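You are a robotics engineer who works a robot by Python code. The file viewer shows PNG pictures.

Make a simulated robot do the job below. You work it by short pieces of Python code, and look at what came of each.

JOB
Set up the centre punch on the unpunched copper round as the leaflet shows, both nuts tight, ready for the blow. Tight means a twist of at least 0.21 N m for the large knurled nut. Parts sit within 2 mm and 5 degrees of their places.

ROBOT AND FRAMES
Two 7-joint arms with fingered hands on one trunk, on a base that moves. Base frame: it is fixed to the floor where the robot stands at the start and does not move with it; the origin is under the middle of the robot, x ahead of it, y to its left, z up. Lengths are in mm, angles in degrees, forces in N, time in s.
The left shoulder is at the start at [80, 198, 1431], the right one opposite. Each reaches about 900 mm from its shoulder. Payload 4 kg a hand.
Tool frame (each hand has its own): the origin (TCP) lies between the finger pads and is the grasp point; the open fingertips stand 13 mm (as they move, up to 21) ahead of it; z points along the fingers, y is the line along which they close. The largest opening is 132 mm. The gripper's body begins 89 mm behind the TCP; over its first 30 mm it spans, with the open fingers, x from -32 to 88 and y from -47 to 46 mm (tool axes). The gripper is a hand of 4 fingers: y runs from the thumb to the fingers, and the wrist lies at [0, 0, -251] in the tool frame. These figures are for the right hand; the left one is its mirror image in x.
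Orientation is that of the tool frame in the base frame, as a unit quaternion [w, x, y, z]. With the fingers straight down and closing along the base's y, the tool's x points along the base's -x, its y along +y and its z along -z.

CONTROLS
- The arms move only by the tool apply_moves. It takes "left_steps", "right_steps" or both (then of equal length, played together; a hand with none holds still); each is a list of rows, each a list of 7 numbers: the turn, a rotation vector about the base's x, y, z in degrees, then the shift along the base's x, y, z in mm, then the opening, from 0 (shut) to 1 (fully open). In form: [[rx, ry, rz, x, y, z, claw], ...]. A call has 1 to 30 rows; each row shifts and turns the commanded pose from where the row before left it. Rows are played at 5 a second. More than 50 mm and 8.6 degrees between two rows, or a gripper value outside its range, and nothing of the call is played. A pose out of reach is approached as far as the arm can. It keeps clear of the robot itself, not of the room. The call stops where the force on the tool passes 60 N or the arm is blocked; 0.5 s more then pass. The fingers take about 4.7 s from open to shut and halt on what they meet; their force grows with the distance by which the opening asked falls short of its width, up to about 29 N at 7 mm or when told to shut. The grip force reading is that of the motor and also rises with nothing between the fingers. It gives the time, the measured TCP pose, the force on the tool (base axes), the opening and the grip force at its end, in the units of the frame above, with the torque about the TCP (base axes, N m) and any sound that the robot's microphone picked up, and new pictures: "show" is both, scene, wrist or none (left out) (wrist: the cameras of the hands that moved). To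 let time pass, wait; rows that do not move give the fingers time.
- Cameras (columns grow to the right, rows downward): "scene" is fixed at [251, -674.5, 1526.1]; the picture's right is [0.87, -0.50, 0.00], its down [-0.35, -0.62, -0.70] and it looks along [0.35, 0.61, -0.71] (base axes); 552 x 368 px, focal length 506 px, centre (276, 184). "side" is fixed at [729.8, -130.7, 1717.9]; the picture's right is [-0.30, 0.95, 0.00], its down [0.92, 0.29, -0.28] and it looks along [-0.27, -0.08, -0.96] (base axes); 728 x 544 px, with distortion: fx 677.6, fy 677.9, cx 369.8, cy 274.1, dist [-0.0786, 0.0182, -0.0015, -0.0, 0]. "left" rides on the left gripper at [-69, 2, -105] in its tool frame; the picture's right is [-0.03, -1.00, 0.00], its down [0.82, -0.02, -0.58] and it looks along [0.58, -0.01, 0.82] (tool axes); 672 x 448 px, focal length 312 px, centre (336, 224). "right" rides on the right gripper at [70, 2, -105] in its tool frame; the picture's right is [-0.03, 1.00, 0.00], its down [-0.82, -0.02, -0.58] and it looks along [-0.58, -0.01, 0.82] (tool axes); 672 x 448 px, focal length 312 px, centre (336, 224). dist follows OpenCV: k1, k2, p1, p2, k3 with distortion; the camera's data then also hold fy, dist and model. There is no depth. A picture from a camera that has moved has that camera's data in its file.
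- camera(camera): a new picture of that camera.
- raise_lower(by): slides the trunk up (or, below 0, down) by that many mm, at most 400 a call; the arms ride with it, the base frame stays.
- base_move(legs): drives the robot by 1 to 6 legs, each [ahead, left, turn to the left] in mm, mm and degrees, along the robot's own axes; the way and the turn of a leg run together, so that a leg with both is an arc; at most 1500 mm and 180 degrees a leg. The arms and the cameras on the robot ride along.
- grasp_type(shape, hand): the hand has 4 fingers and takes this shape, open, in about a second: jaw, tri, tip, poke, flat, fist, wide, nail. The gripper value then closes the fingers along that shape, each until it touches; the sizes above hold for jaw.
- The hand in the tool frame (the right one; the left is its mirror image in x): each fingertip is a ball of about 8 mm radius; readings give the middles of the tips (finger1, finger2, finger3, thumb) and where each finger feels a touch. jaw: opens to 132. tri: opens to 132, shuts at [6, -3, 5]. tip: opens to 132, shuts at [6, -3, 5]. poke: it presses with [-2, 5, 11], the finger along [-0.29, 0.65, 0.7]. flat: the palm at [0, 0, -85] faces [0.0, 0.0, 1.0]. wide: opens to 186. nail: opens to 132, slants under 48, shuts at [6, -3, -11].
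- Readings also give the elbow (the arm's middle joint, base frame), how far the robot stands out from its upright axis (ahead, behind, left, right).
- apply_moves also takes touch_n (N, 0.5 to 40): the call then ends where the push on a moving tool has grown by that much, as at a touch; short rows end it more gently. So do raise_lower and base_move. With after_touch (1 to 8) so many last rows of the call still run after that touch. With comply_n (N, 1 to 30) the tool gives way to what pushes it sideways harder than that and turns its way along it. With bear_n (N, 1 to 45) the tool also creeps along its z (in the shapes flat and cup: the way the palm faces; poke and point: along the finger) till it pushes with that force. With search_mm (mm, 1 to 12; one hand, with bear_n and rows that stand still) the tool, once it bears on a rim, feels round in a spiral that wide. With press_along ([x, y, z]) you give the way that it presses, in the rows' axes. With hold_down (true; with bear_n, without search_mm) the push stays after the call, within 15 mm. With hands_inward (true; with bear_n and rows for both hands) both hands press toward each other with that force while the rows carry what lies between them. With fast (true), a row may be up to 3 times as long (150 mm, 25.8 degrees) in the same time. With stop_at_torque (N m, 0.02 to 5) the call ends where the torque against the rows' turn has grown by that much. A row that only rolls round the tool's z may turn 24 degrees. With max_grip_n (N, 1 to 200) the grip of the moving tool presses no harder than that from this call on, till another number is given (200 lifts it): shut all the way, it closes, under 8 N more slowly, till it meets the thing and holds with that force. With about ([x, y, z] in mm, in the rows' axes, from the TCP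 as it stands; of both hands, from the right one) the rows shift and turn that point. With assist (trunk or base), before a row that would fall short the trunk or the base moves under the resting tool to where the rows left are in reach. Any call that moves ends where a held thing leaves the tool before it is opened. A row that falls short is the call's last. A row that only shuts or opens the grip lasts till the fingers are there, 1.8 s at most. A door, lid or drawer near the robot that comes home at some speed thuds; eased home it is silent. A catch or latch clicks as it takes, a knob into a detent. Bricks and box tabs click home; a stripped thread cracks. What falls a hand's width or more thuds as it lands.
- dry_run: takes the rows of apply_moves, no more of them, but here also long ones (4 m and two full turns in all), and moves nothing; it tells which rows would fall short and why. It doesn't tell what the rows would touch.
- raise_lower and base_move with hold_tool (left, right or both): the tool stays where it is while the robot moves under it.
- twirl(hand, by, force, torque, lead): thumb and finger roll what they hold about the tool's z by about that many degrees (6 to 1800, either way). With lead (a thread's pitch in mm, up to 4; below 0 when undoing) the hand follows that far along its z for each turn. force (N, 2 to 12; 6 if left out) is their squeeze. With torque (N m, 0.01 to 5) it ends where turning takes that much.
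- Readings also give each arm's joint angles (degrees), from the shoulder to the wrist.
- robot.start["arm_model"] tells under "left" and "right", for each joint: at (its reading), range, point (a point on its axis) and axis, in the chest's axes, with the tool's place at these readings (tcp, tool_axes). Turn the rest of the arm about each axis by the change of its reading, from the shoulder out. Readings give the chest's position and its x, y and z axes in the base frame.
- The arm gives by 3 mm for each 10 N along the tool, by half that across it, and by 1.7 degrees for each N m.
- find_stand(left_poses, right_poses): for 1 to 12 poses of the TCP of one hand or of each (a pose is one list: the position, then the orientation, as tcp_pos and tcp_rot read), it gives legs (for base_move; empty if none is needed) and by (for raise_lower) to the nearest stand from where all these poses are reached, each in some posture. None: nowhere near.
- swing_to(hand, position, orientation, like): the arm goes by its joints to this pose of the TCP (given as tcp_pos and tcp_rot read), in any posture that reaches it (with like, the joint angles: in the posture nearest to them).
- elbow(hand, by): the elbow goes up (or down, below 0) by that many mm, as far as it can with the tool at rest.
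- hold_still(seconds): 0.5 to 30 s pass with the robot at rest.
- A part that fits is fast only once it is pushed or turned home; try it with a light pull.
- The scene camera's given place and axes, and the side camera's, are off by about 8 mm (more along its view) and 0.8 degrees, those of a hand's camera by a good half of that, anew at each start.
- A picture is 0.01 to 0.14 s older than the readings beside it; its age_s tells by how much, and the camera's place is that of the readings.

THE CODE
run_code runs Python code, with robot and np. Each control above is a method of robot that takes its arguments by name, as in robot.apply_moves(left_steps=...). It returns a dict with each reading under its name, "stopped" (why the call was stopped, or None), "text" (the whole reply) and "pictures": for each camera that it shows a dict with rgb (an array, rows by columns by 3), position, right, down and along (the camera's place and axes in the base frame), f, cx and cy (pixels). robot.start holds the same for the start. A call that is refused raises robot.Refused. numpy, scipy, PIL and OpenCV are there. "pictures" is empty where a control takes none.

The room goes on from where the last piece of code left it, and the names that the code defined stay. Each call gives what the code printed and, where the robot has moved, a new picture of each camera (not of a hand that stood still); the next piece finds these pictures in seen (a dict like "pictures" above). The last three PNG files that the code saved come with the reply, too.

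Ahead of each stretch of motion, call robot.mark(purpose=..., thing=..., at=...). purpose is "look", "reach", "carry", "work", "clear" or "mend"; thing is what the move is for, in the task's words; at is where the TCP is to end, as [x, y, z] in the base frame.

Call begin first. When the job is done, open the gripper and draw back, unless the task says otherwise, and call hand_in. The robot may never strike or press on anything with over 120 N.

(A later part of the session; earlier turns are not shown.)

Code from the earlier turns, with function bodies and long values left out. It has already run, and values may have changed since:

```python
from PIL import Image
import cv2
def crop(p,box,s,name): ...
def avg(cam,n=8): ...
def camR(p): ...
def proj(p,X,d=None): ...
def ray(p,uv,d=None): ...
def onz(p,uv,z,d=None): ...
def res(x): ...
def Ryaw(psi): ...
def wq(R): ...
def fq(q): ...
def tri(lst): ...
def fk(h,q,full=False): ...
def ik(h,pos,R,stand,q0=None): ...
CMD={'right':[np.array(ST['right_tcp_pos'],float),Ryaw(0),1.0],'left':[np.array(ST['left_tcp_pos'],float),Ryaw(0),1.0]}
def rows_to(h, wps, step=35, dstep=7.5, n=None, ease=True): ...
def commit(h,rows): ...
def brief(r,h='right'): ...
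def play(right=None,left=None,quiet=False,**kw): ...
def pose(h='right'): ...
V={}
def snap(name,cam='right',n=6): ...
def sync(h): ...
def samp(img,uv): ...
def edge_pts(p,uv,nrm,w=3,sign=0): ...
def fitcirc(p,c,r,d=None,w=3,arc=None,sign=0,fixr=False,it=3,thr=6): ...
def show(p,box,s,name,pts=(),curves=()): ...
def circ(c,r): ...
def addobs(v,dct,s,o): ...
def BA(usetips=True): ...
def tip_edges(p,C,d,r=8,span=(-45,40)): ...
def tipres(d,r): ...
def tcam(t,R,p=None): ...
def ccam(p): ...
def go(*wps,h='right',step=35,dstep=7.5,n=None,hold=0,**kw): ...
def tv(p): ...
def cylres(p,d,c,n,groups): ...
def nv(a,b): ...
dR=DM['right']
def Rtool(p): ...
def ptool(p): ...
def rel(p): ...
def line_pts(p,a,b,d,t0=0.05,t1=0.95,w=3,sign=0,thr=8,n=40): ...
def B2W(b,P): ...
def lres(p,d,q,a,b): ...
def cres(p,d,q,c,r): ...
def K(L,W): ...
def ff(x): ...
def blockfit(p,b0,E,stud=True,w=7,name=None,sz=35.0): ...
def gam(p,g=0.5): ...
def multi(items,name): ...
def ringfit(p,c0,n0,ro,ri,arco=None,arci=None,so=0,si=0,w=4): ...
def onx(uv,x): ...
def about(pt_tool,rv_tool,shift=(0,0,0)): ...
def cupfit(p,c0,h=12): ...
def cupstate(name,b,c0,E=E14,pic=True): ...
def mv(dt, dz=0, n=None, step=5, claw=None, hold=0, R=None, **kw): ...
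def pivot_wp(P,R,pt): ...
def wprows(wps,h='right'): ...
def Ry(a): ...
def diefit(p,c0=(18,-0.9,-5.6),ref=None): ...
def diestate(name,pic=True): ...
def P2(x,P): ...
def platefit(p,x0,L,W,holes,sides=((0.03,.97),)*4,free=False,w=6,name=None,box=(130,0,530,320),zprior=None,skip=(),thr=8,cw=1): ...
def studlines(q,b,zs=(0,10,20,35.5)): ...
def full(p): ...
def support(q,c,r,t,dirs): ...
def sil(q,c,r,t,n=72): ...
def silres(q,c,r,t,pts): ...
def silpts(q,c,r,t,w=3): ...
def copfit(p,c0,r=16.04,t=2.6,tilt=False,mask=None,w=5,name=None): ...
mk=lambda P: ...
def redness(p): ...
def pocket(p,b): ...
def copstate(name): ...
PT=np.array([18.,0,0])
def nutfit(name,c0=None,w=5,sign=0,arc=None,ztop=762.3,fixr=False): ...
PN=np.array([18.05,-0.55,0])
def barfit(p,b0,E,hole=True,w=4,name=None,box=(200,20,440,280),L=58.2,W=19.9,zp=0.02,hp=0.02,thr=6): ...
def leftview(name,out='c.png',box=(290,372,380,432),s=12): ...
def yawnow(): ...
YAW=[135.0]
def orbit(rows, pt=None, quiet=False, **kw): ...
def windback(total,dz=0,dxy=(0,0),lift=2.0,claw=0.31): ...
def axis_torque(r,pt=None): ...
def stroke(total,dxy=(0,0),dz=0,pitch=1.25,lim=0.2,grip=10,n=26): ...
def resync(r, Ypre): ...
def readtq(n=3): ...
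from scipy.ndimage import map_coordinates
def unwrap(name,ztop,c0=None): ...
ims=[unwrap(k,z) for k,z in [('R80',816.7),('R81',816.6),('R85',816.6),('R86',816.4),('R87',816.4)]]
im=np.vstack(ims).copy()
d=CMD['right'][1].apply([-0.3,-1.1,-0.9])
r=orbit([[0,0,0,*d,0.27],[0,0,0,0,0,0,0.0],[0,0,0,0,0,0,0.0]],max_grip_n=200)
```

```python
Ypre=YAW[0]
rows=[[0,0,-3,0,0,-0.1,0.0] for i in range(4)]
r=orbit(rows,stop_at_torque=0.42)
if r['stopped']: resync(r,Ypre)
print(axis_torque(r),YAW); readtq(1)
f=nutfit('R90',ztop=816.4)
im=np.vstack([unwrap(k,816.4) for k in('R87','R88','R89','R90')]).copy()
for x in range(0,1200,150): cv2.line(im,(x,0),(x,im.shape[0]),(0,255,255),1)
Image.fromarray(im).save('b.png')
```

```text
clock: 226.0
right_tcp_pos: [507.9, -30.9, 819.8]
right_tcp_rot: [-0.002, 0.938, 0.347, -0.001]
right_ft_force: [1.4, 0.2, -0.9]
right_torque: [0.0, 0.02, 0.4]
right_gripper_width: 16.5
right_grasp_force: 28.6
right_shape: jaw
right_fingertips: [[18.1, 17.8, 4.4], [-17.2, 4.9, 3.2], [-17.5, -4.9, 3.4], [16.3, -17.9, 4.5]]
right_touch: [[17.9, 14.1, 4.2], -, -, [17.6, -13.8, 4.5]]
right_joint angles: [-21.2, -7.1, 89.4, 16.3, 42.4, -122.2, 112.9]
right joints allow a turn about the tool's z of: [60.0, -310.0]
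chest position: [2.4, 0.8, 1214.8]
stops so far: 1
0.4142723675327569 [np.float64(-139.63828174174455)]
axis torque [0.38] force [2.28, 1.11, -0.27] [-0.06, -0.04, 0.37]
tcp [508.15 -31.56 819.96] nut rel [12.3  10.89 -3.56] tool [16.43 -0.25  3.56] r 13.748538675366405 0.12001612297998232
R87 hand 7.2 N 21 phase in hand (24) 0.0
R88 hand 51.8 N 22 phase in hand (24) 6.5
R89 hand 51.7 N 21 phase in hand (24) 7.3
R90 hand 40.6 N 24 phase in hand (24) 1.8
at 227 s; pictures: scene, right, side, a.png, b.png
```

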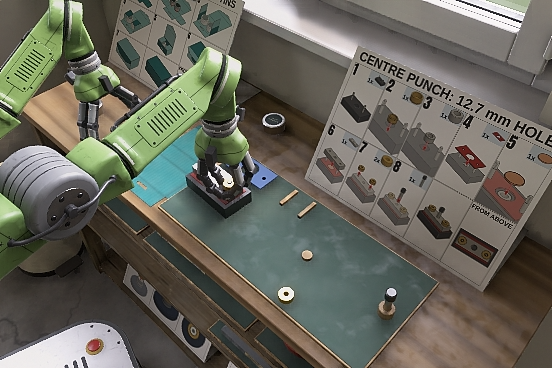

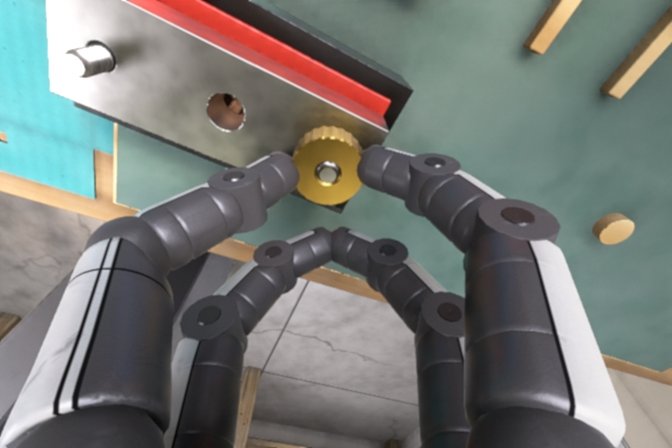

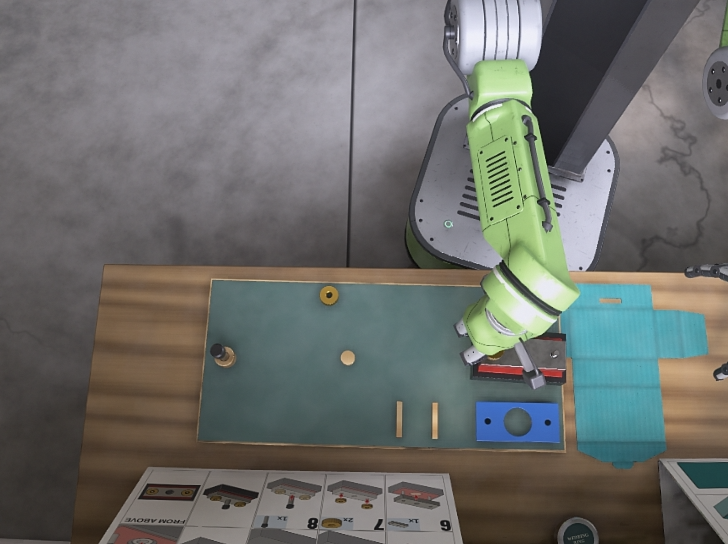

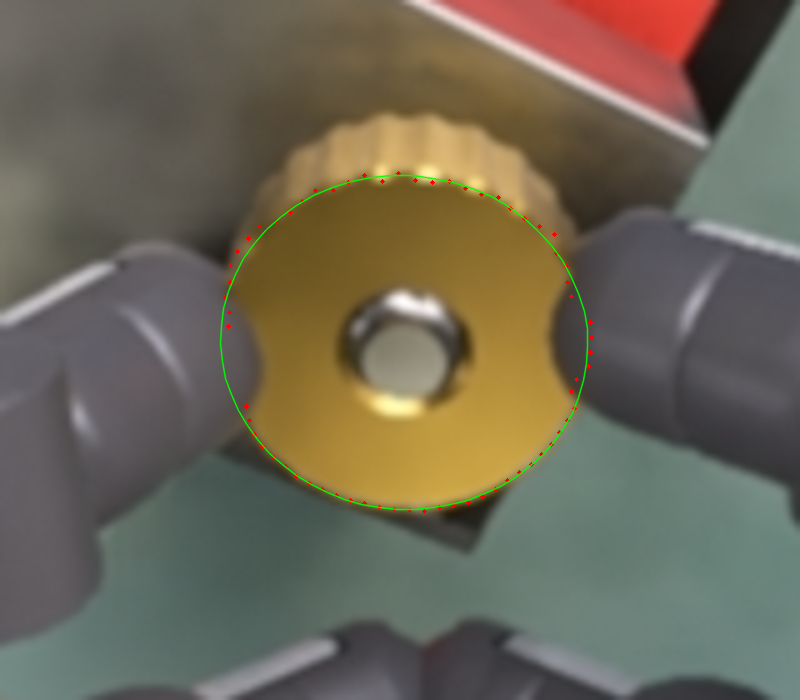

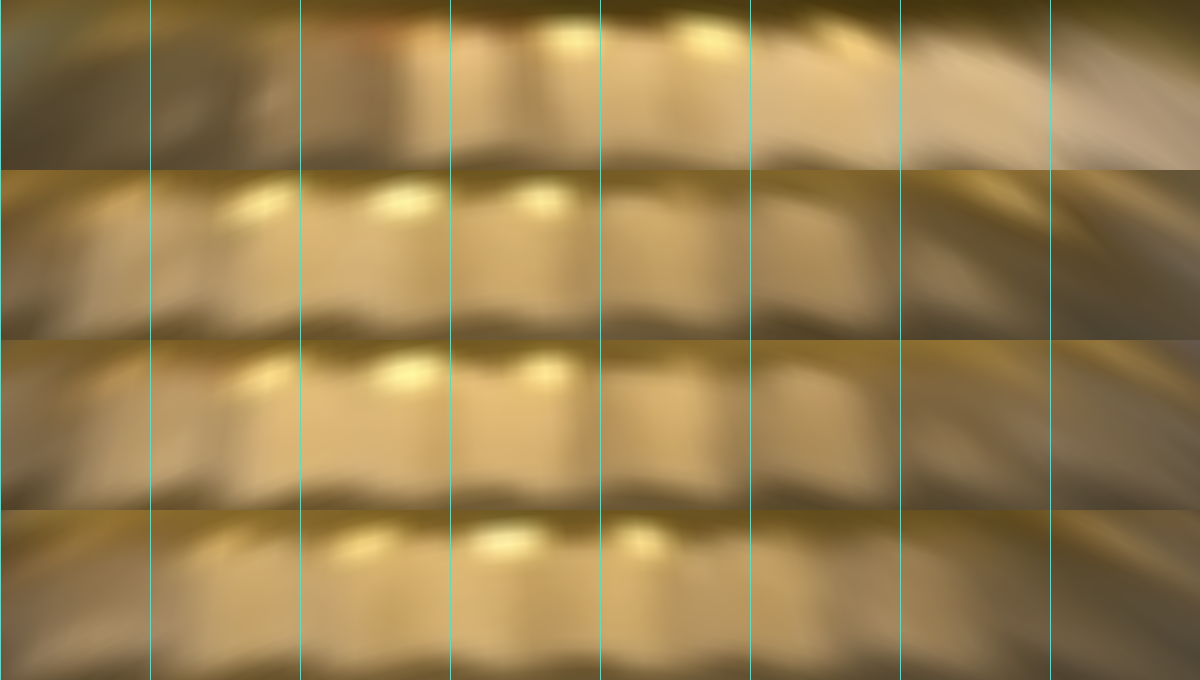

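```python
p=V['R66']; q=full(p)
show(p,(0,0,340,200),3.5,'a.png')
W=onz(q,np.array([[0,39.],[160,28],[330,17],[500,6]]),751,dR); print(W)
NA=np.array([506.6,-263.6,762.3])
d=W[-1]-W[0]; d/=np.linalg.norm(d); print(np.degrees(np.arctan2(d[1],d[0])), np.cross(d[:2],(NA-W[0])[:2]))
```

```text
[[ 494.9  -302.35  751.  ]
 [ 479.74 -251.09  751.  ]
 [ 464.45 -198.77  751.  ]
 [ 449.75 -148.47  751.  ]]
106.35494515892714 -22.13472547755916
at 227 s; pictures: a.png
```

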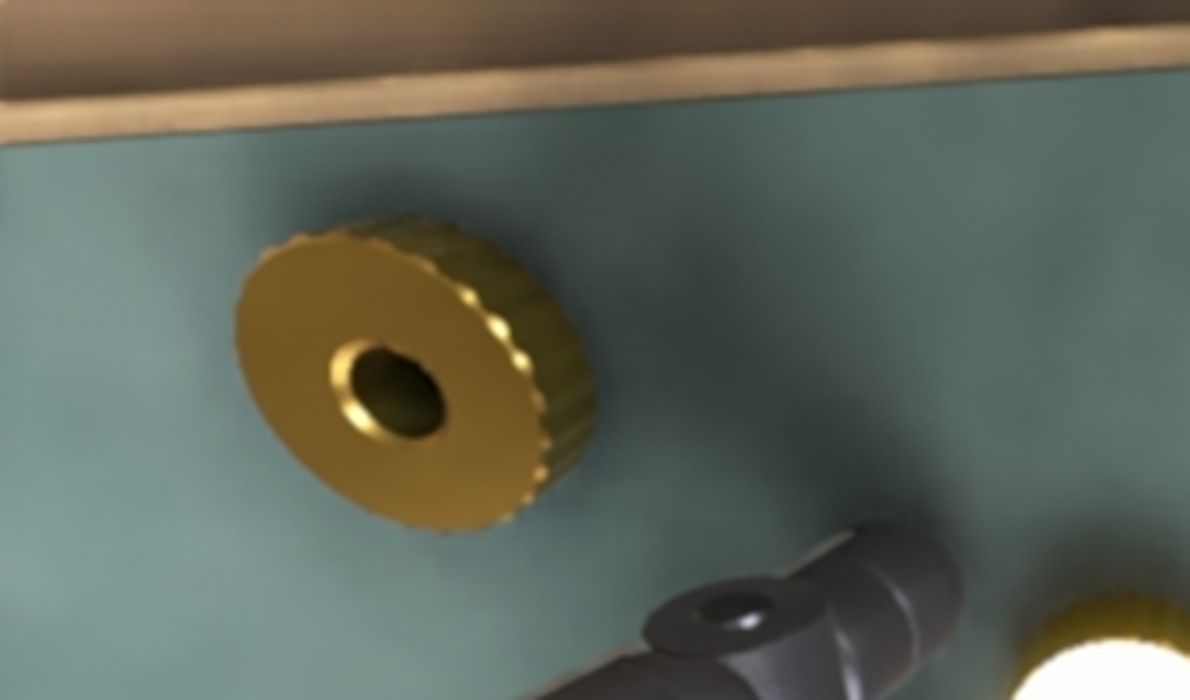

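```python
p0=CMD['right'][0].copy()
robot.mark(purpose='clear',thing='first knurled nut',at=[float(p0[0]),float(p0[1]),845.])
r=play(right=[[0,0,0,0,0,1.0,0.30],[0,0,0,0,0,8,0.30],[0,0,0,0,0,15,0.30]],quiet=True)
NAc=np.array([507.2,-263.0,783.])
wf=pivot_wp(NAc,Ryaw(20),PT)
robot.mark(purpose='reach',thing='second knurled nut',at=[float(wf[0][0]),float(wf[0][1]),765.])
p0=CMD['right'][0].copy()
wps=[(p0+[2,-60,6],Ryaw(-95),None),(p0+[8,-150,-10],Ryaw(-35),None),(wf[0]+[-1,8,18],Ryaw(12),None),wf]
rows=rows_to('right',wps,30,8.0); print(len(rows),robot.dry_run(right_steps=rows)['text'])
r=play(right=rows)
f=nutfit('R91')
```

```text
21 every row is in reach
right fingertips at the last pose, as now bent (base frame): [[499.0, -236.0, 777.0], [534.0, -228.0, 777.0], [550.0, -272.0, 777.0], [518.0, -290.0, 777.0]]
clock: 233.0
right_tcp_pos: [525.5, -256.4, 781.6]
right_tcp_rot: [0.0, -0.168, 0.986, -0.001]
right_ft_force: [0.4, 0.3, 0.1]
right_torque: [0.0, -0.01, -0.02]
right_gripper_width: 39.2
right_grasp_force: 0.1
right_shape: jaw
right_fingertips: [[18.1, 27.7, 5.8], [-18.2, 28.2, 4.4], [-17.1, -27.5, 4.7], [18.3, -28.0, 5.0]]
right_joint angles: [7.5, -4.9, 60.8, 50.2, 50.0, -134.5, -66.8]
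right joints allow a turn about the tool's z of: [250.0, -120.0]
chest position: [3.1, -0.7, 1216.9]
stops so far: 1
tcp [ 525.66 -256.4   781.56] nut rel [-18.61  -6.56 -19.26] tool [19.71 -0.03 19.28] r 13.793554892029782 0.04180200071314655
at 233 s; pictures: scene, right, side, a.png
```

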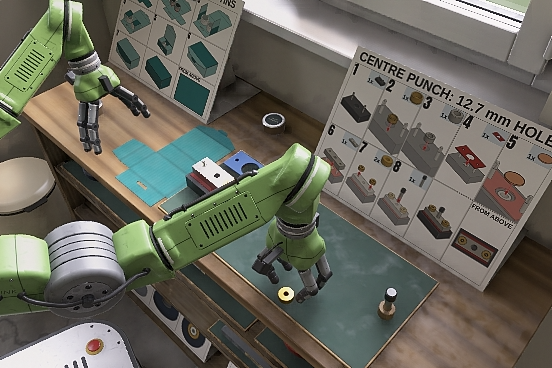

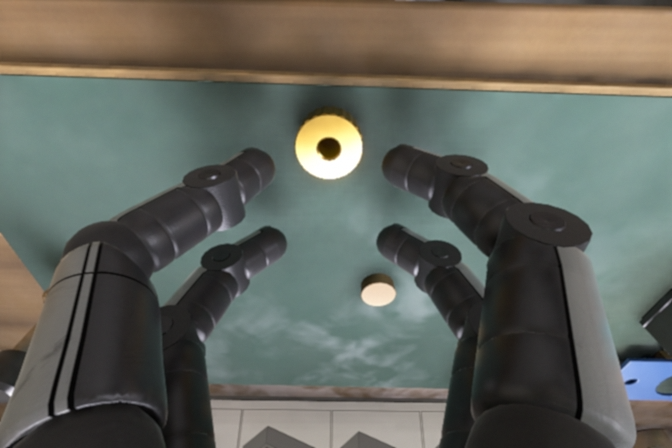

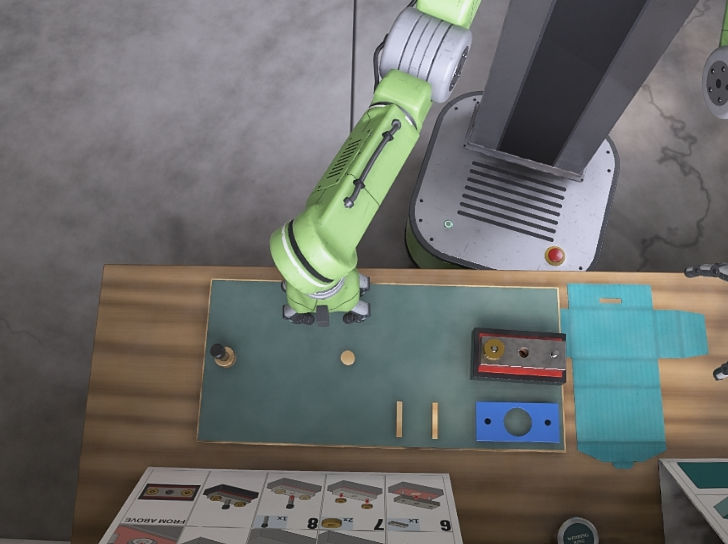

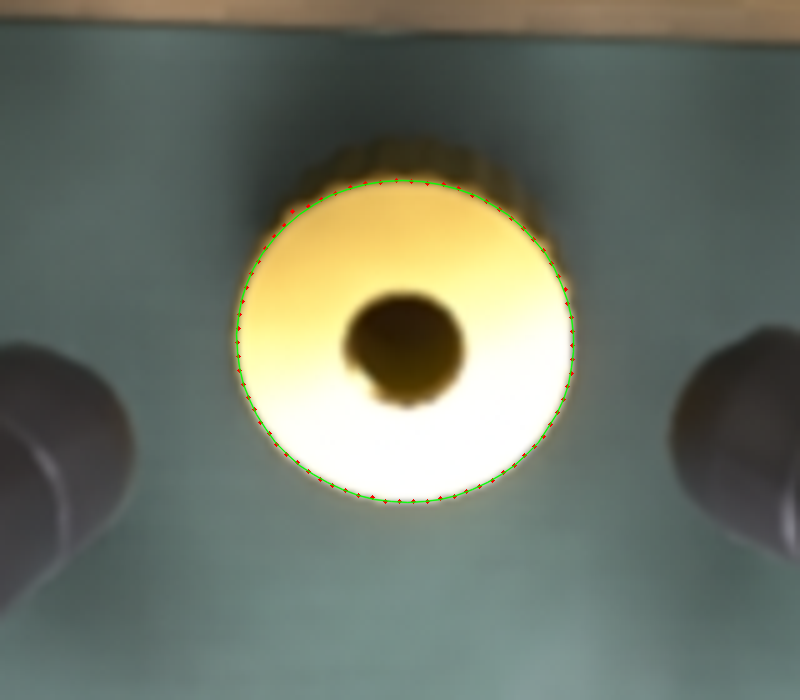

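```python
d,r=mv([1.3,0.3],-16.2,n=4,claw=0.27)
f=nutfit('R92')
```

```text
clock: 234.1
right_tcp_pos: [523.8, -256.0, 765.6]
right_tcp_rot: [-0.001, -0.169, 0.986, -0.001]
right_ft_force: [-0.7, -0.2, -0.5]
right_torque: [0.03, 0.02, 0.0]
right_gripper_width: 34.6
right_grasp_force: 0.1
right_shape: jaw
right_fingertips: [[18.0, 26.2, 5.0], [-18.5, 25.1, 5.1], [-18.5, -25.8, 5.1], [18.4, -26.0, 5.0]]
right_joint angles: [7.6, -4.9, 58.3, 50.9, 48.0, -131.7, -68.9]
right joints allow a turn about the tool's z of: [250.0, -110.0]
chest position: [3.2, -0.8, 1216.9]
stops so far: 1
tcp [ 523.97 -256.6   765.73] nut rel [-17.2   -6.16  -3.43] tool [18.26 -0.09  3.49] r 13.75818149240521 0.033890491474273254
at 234 s; pictures: scene, right, side, a.png
```

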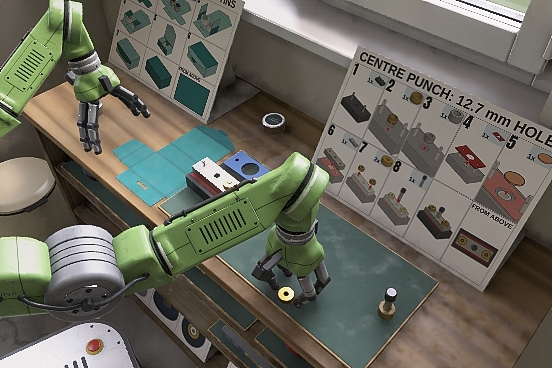

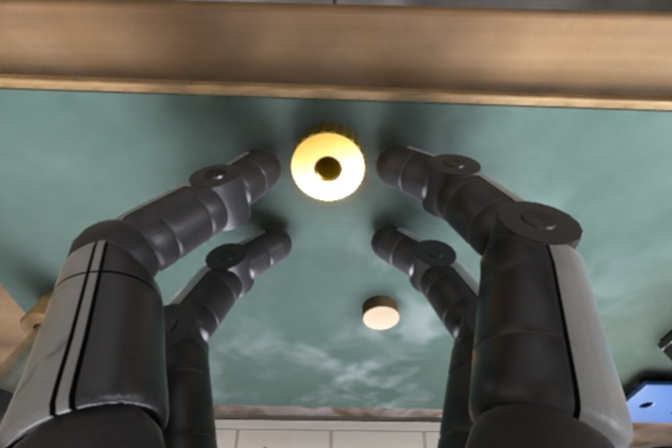

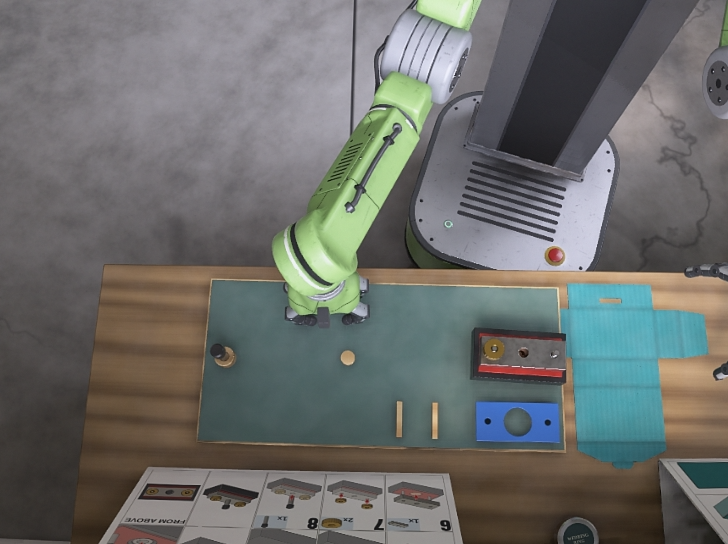

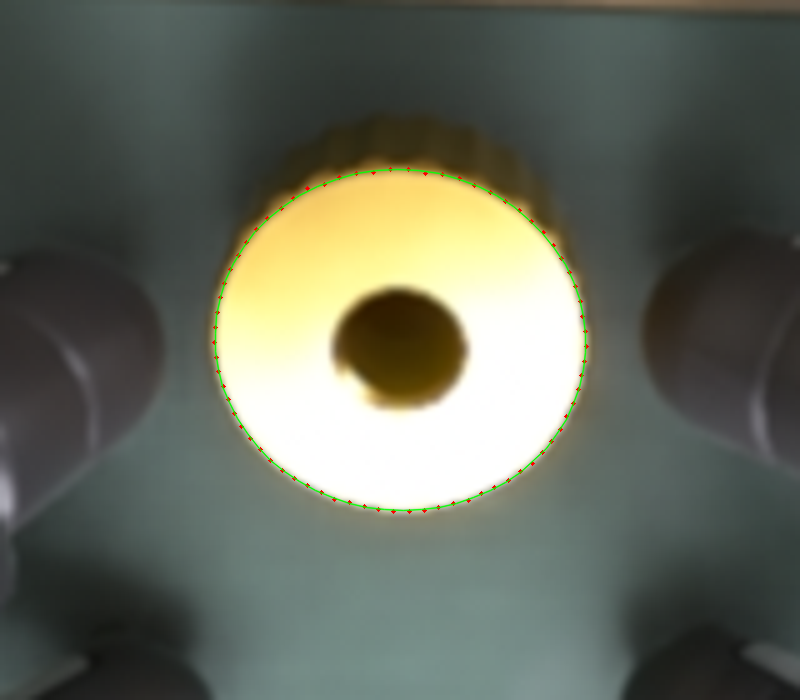

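```python
r=play(right=[[0,0,0,0,0,-0.9,0.24],[0,0,0,0,0,0,0.11],[0,0,0,0,0,0,0.11]],max_grip_n=10)
f=nutfit('R93')
```

```text
clock: 235.8
right_tcp_pos: [524.0, -256.7, 765.5]
right_tcp_rot: [0.0, -0.168, 0.986, -0.001]
right_ft_force: [-0.5, 0.3, 0.4]
right_mean force: [-0.28, 0.19, 0.3]
right_torque: [0.0, -0.01, -0.03]
right_gripper_width: 19.1
right_grasp_force: 9.4
right_shape: jaw
right_fingertips: [[18.4, 19.2, 5.1], [-18.0, 6.3, 1.4], [-19.2, -7.0, 1.3], [17.2, -18.8, 5.3]]
right_touch: [[18.9, 13.9, 5.0], -, -, [17.8, -12.7, 5.2]]
right_joint angles: [7.5, -4.9, 58.3, 50.9, 48.0, -131.6, -68.8]
right joints allow a turn about the tool's z of: [250.0, -110.0]
chest position: [3.1, -0.6, 1216.9]
stops so far: 1
tcp [ 524.01 -256.    765.21] nut rel [-17.57  -5.79  -2.91] tool [18.5   0.36  2.93] r 13.776149742807023 0.05379288651868741
at 236 s; pictures: scene, right, side, a.png
```

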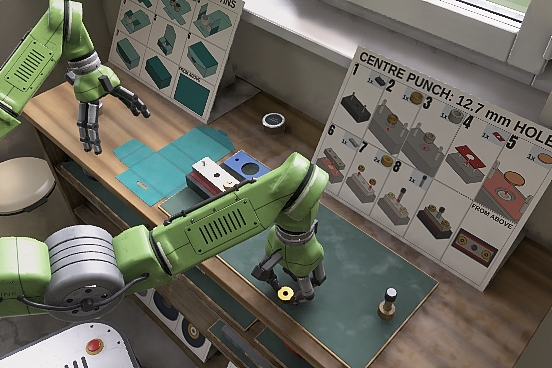

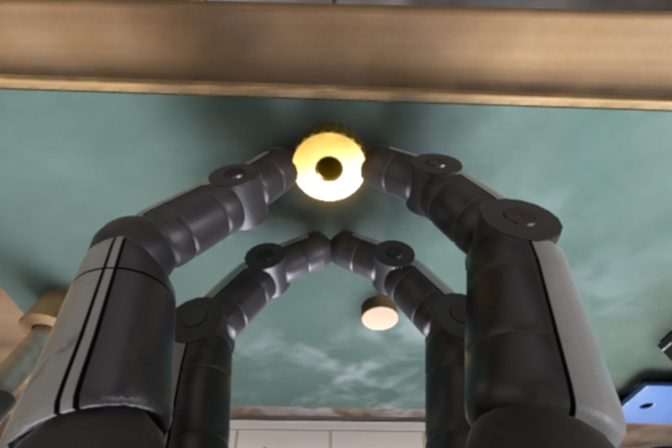

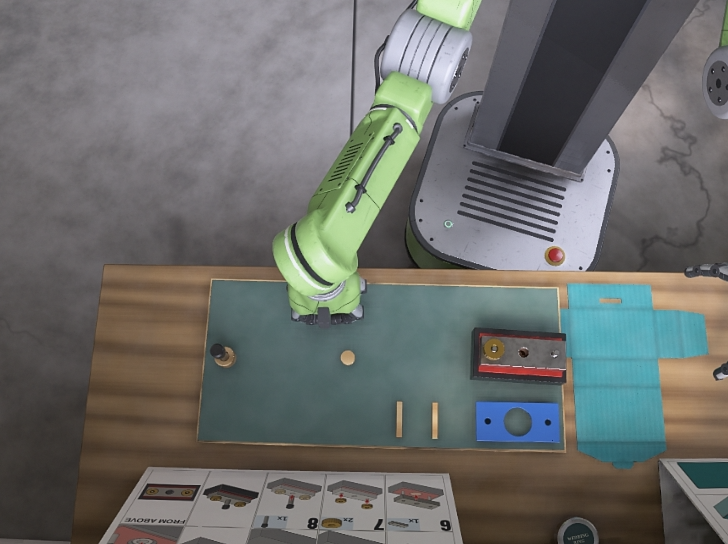

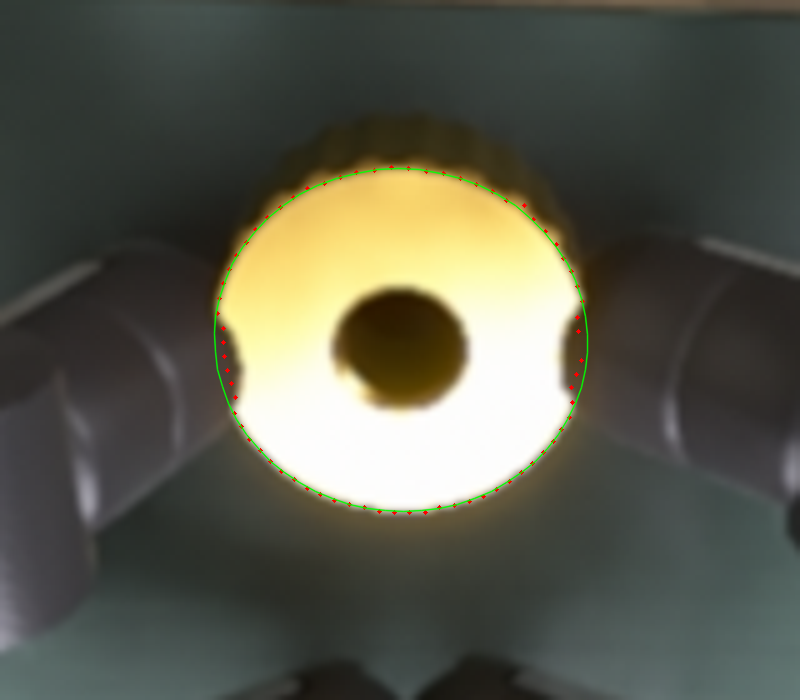

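```python
PN=np.array([18.4,0.3,0]); Y0=145
S2=np.array([500.3,61.2,839.5])
wf=pivot_wp(S2,Ryaw(Y0),PN); p0=CMD['right'][0].copy()
wps=[(p0+[0,0,16],None,None),(p0+[-2,30,55],Ryaw(38),None),(p0+[-12,130,84],Ryaw(78),None),(wf[0]+[2,-20,7],Ryaw(138),None),wf]
rows=[[0,0,0,0,0,5,0.11]]
sv=list(CMD['right']); commit('right',rows); rows+=rows_to('right',wps,28,7.5); CMD['right']=sv
print(len(rows)); d=robot.dry_run(right_steps=rows); print(d['text'])
test=wprows([(p0+[0,0,80],None,None),wf]+[pivot_wp(S2+[0,0,-19],Ryaw(y),PN) for y in np.arange(145,-176,-20)])
d2=robot.dry_run(right_steps=test); print(d2['text'])
if d['text'].startswith('every') and d2['text'].startswith('every'):
    robot.mark(purpose='carry',thing='second knurled nut',at=[float(wf[0][0]),float(wf[0][1]),831.])
    r=play(right=rows); YAW[0]=145.
    f=nutfit('R94',c0=Ryaw(Y0).apply([18.4,0.3,2.9]))
    Image.fromarray(V['R94']['rgb']).resize((1344,896),Image.BICUBIC).save('b.png'); leftview('L94')
```

```text
20
every row is in reach
right fingertips at the last pose, as now bent (base frame): [[490.0, 47.0, 834.0], [468.0, 78.0, 837.0], [475.0, 89.0, 837.0], [512.0, 78.0, 834.0]]
every row is in reach
right fingertips at the last pose, as now bent (base frame): [[502.0, 43.0, 814.0], [465.0, 53.0, 818.0], [464.0, 66.0, 818.0], [499.0, 81.0, 815.0]]
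clock: 240.5
right_tcp_pos: [486.4, 74.0, 840.3]
right_tcp_rot: [-0.001, 0.952, -0.305, 0.003]
right_ft_force: [-0.2, 0.1, -0.6]
right_torque: [0.01, 0.02, -0.01]
right_gripper_width: 19.0
right_grasp_force: 9.7
right_shape: jaw
right_fingertips: [[18.4, 19.2, 5.1], [-18.0, 6.3, 1.4], [-19.2, -7.0, 1.3], [17.2, -18.8, 5.3]]
right_touch: [[18.8, 13.7, 5.1], -, -, [17.7, -12.7, 5.3]]
right_joint angles: [-33.7, 9.2, 51.9, 52.0, 60.1, -148.1, -140.6]
right joints allow a turn about the tool's z of: [330.0, -40.0]
chest position: [1.7, 1.6, 1219.2]
stops so far: 1
tcp [486.75  73.53 839.85] nut rel [ 15.06 -11.44  -2.9 ] tool [18.89  0.58  2.98] r 13.798551525118148 0.18683981343514944
at 241 s; pictures: scene, right, side, a.png, b.png, c.png
```

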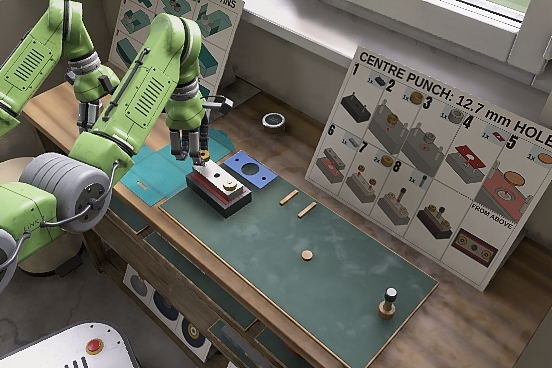

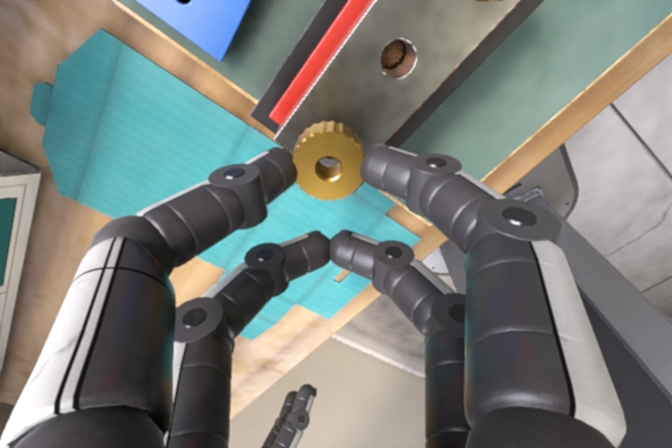

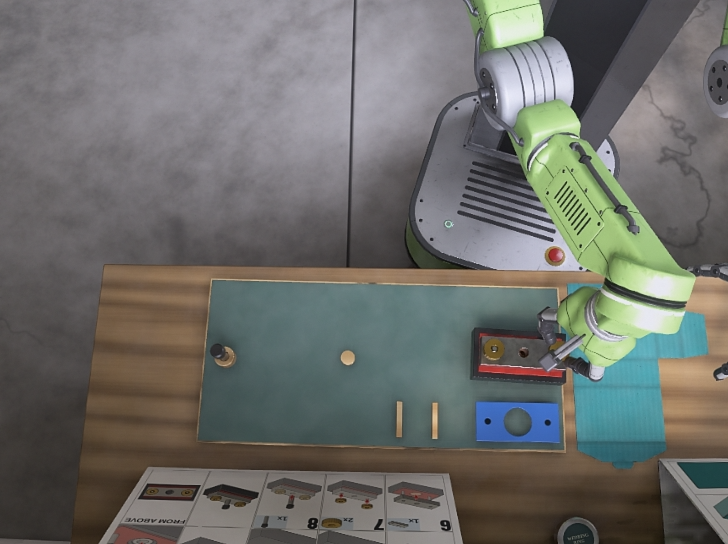

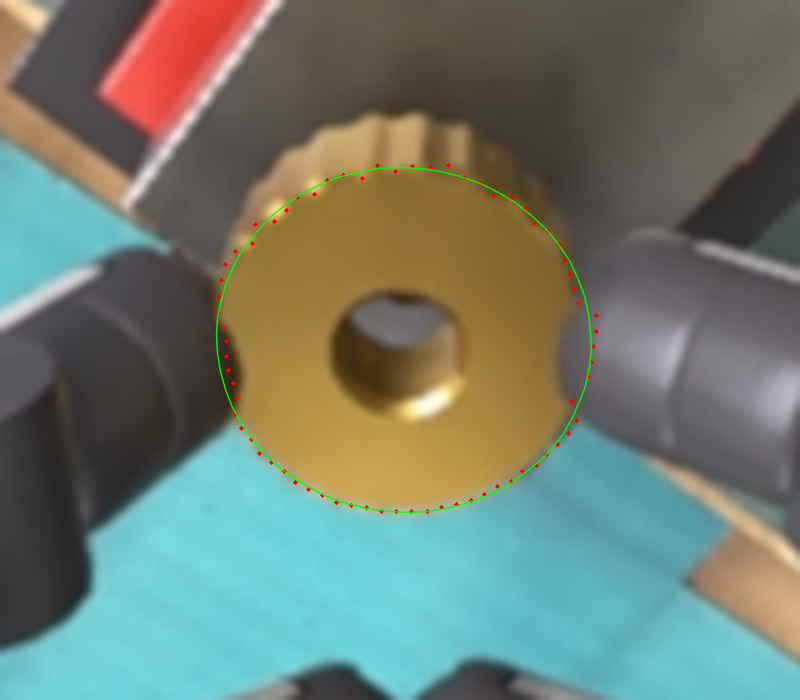

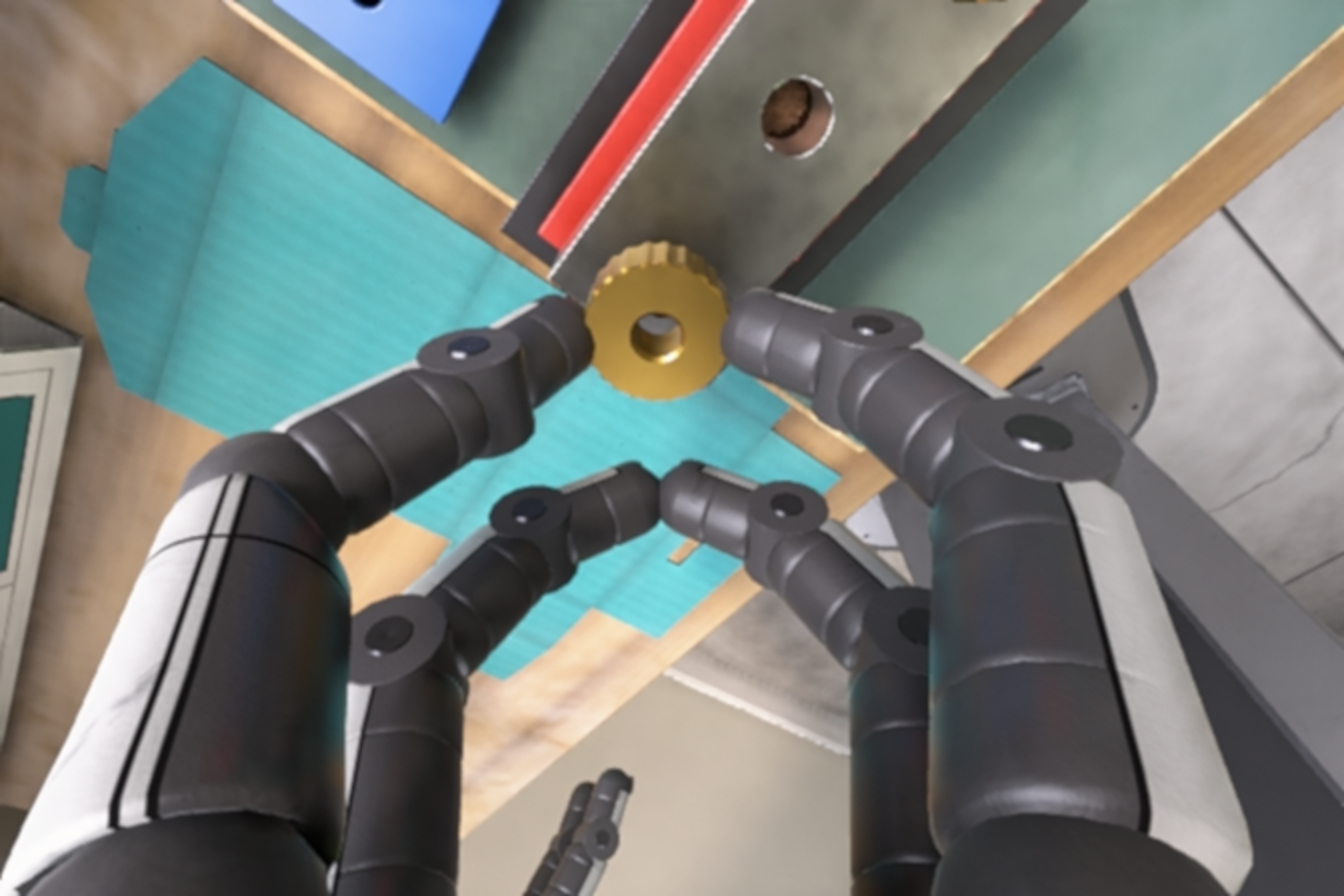

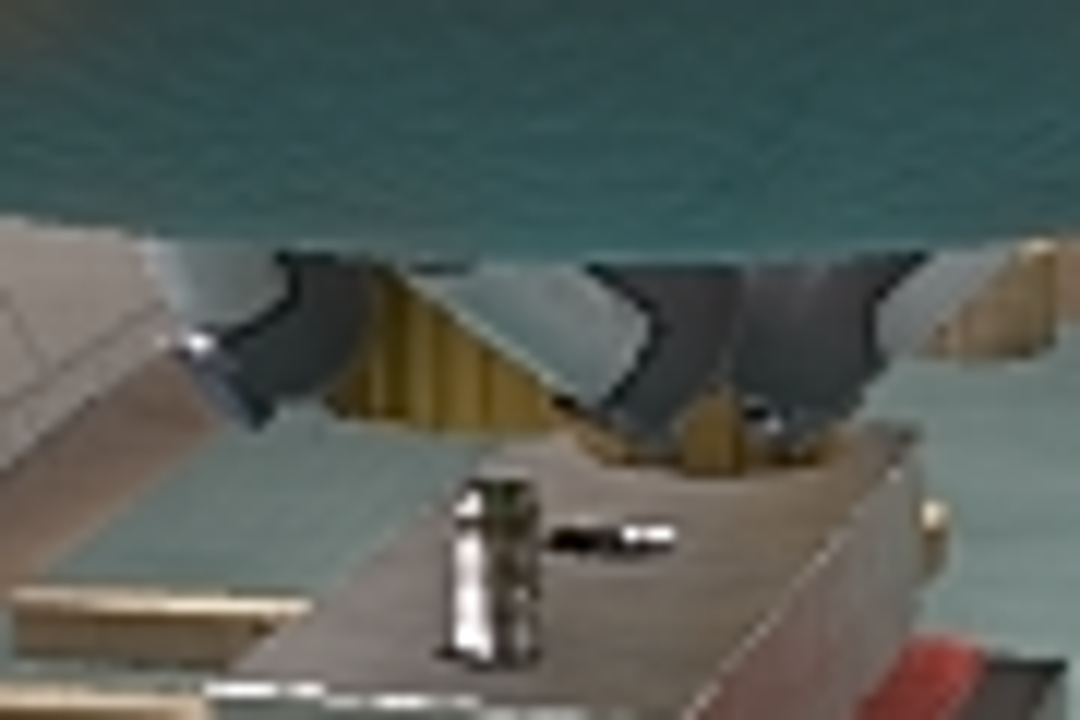

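```python
p=V['R94']; b0=np.r_[np.array([511.8,21,805.6])-ptool(p),104.2]
b=barfit(p,b0,[('k4','k3',.4,.97),('k1','k2',.25,.8),('k3','k2',.02,.1)],name='a.png',box=(220,0,540,220),zp=0.5)
print('stud',B2W(b,[42,0,13.3]),'nut',Rtool(p).apply([18.6,0.4,13]))
b2=blockfit(p,np.r_[np.array([511.8,21,782.8])-ptool(p),104.2],[('k4','k3',.5,.98),('k1','k2',.25,.75),('k3','k2',.02,.16)],w=4,name='b.png')
print('stud',B2W(b2,[42,0,36]))
```

```text
bar [ 24.71 -51.52 -32.91 104.43] 0.31 [37, 38, 40] abs [511.46  22.01 806.95]
stud [ 14.25 -10.84 -19.61] nut [ 14.98 -11.13 -12.92]
block [ 23.69 -51.8  -56.87 103.56] 0.07971196061261034 [37, 40, 40] abs [510.44  21.72 782.98] cmd [509.09  20.19 782.63]
stud [ 13.84 -10.98 -20.87]
at 241 s; pictures: a.png, b.png
```

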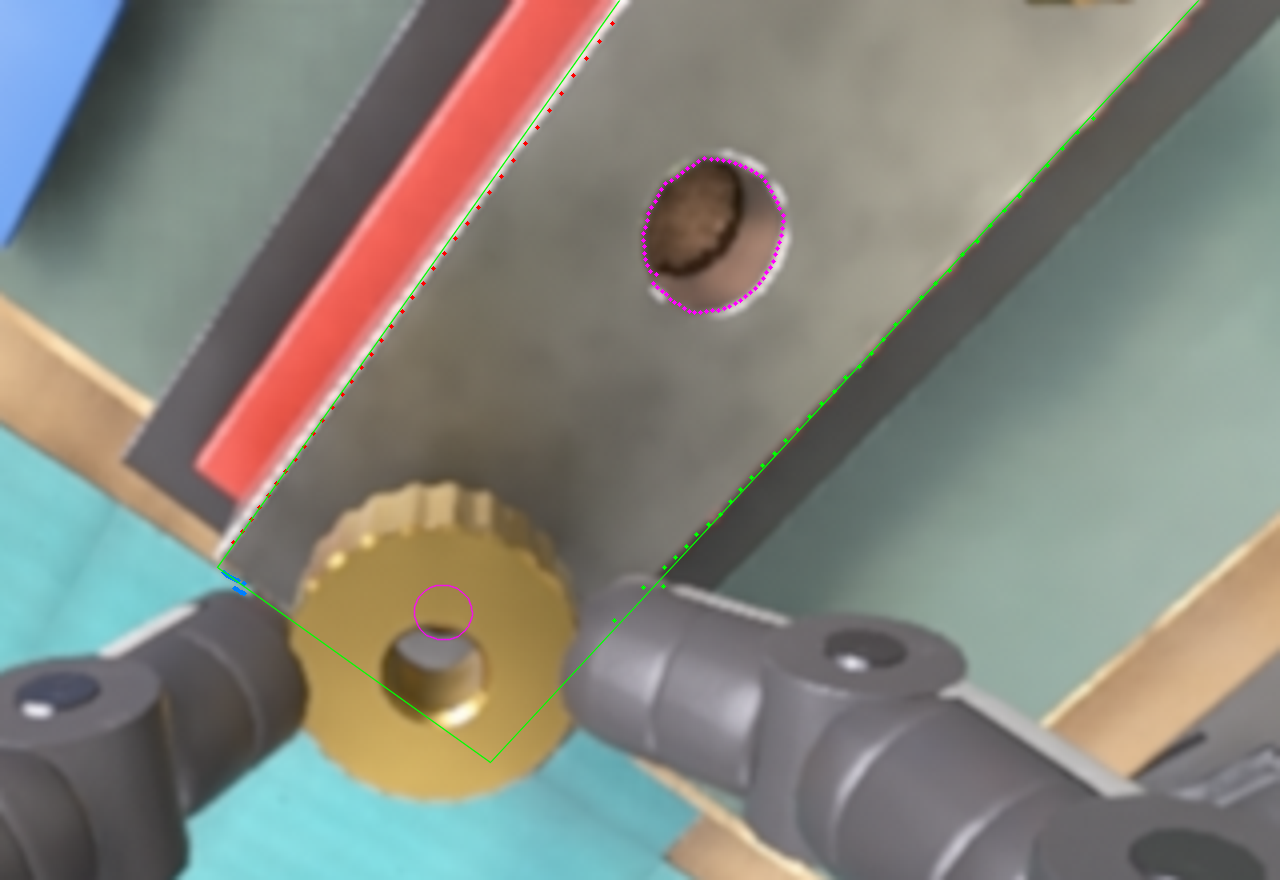

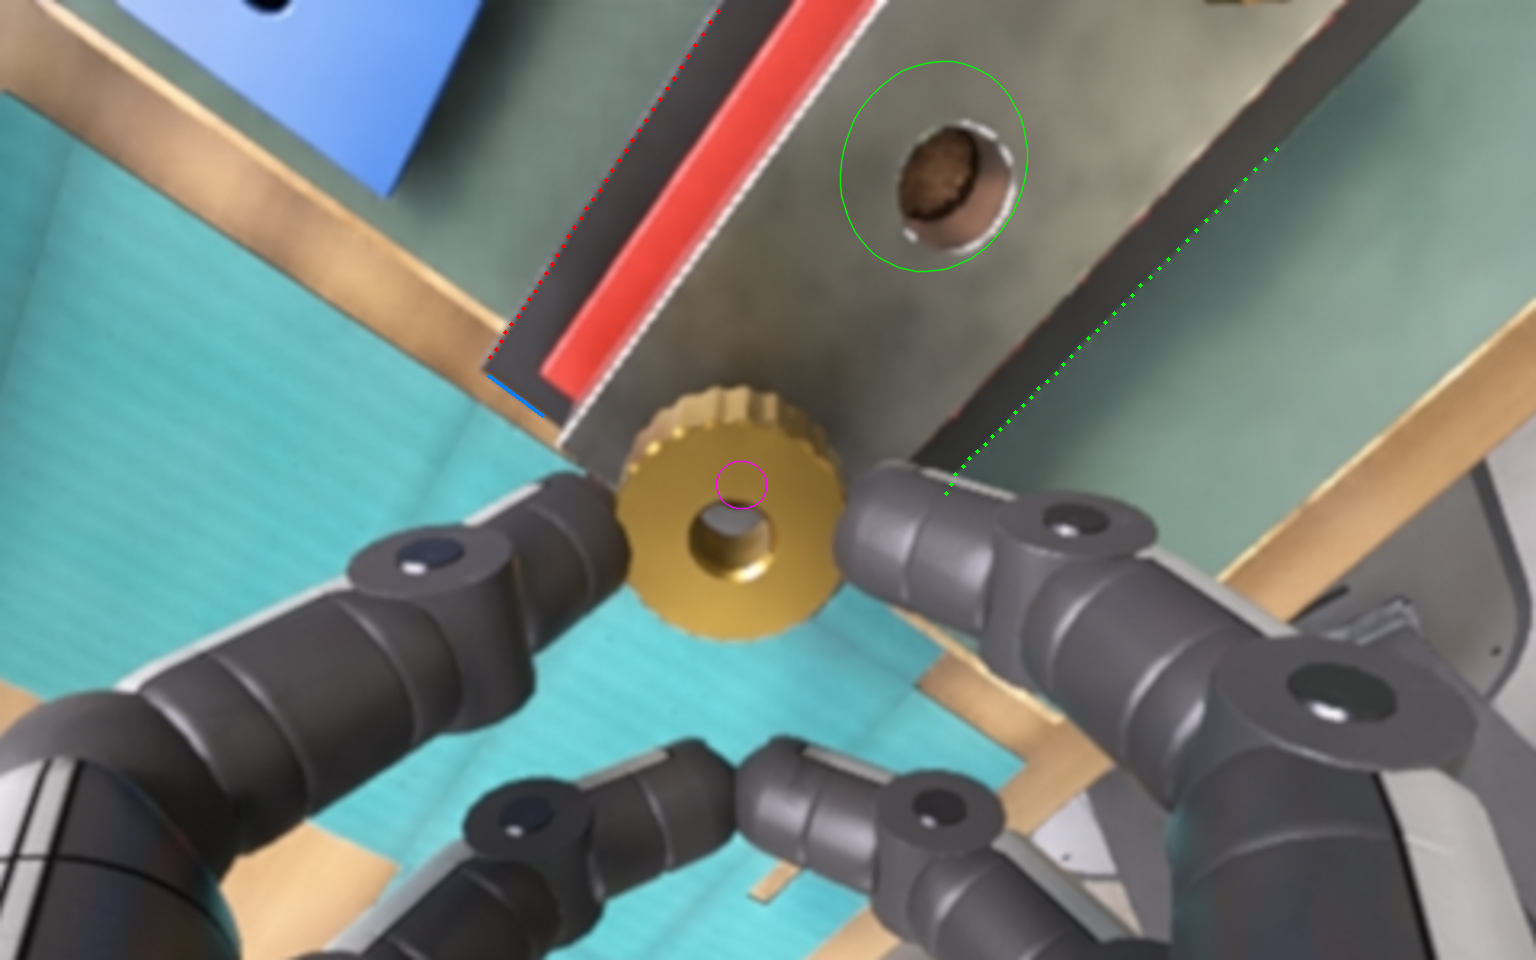

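```python
rows=[[0,0,0,-0.42,0.2,-2.8,0.11]]*2+[[0,0,0,0,0,-1.0,0.11]]*12
r=play(right=rows,touch_n=2.5)
f=nutfit('R95',c0=Ryaw(Y0).apply([18.4,0.3,2.9])); leftview('L95')
p=V['R95']
b2=blockfit(p,np.r_[np.array([510.4,21.7,783])-ptool(p),103.6],[('k4','k3',.5,.98),('k1','k2',.3,.7),('k3','k2',.02,.16)],w=4)
print('stud',B2W(b2,[42,0,36]),'nut',Rtool(p).apply([18.6,0.4,13]))
```

```text
clock: 243.5
right_tcp_pos: [485.9, 74.5, 824.1]
right_tcp_rot: [-0.001, 0.952, -0.305, 0.003]
right_ft_force: [2.8, -0.9, 0.5]
right_torque: [-0.03, -0.04, 0.03]
right_gripper_width: 18.7
right_grasp_force: 10.1
right_shape: jaw
right_fingertips: [[18.4, 19.2, 5.1], [-18.0, 6.3, 1.4], [-19.2, -7.0, 1.3], [17.2, -18.8, 5.3]]
right_touch: [[19.1, 14.2, 5.0], -, -, [18.1, -14.1, 4.5]]
right_joint angles: [-33.9, 9.0, 49.3, 53.6, 57.8, -145.3, -142.6]
right joints allow a turn about the tool's z of: [330.0, -40.0]
chest position: [2.2, 1.4, 1219.2]
stops so far: 1
stopped in row 12 (right hand): the force on the tool changed by as much as was asked; the commanded pose now lies on the row's line, as far along as the tool got
STOPPED: stopped in row 12 (right hand): the force on the tool changed by as much as was asked; the commanded pose now lies on the row's line, as far along as the tool got
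tcp [485.32  73.89 824.04] nut rel [ 15.64 -11.47  -2.9 ] tool [19.38  0.25  2.99] r 13.735772834007236 0.2004823468868766
block [ 25.15 -51.91 -41.79 103.66] 0.07980875864277087 [36, 40, 40] abs [510.46  21.98 782.25] cmd [509.71  20.49 780.11]
stud [ 15.23 -11.1   -5.79] nut [ 14.97 -11.14 -12.92]
at 243 s; pictures: scene, right, side, a.png, c.png
```

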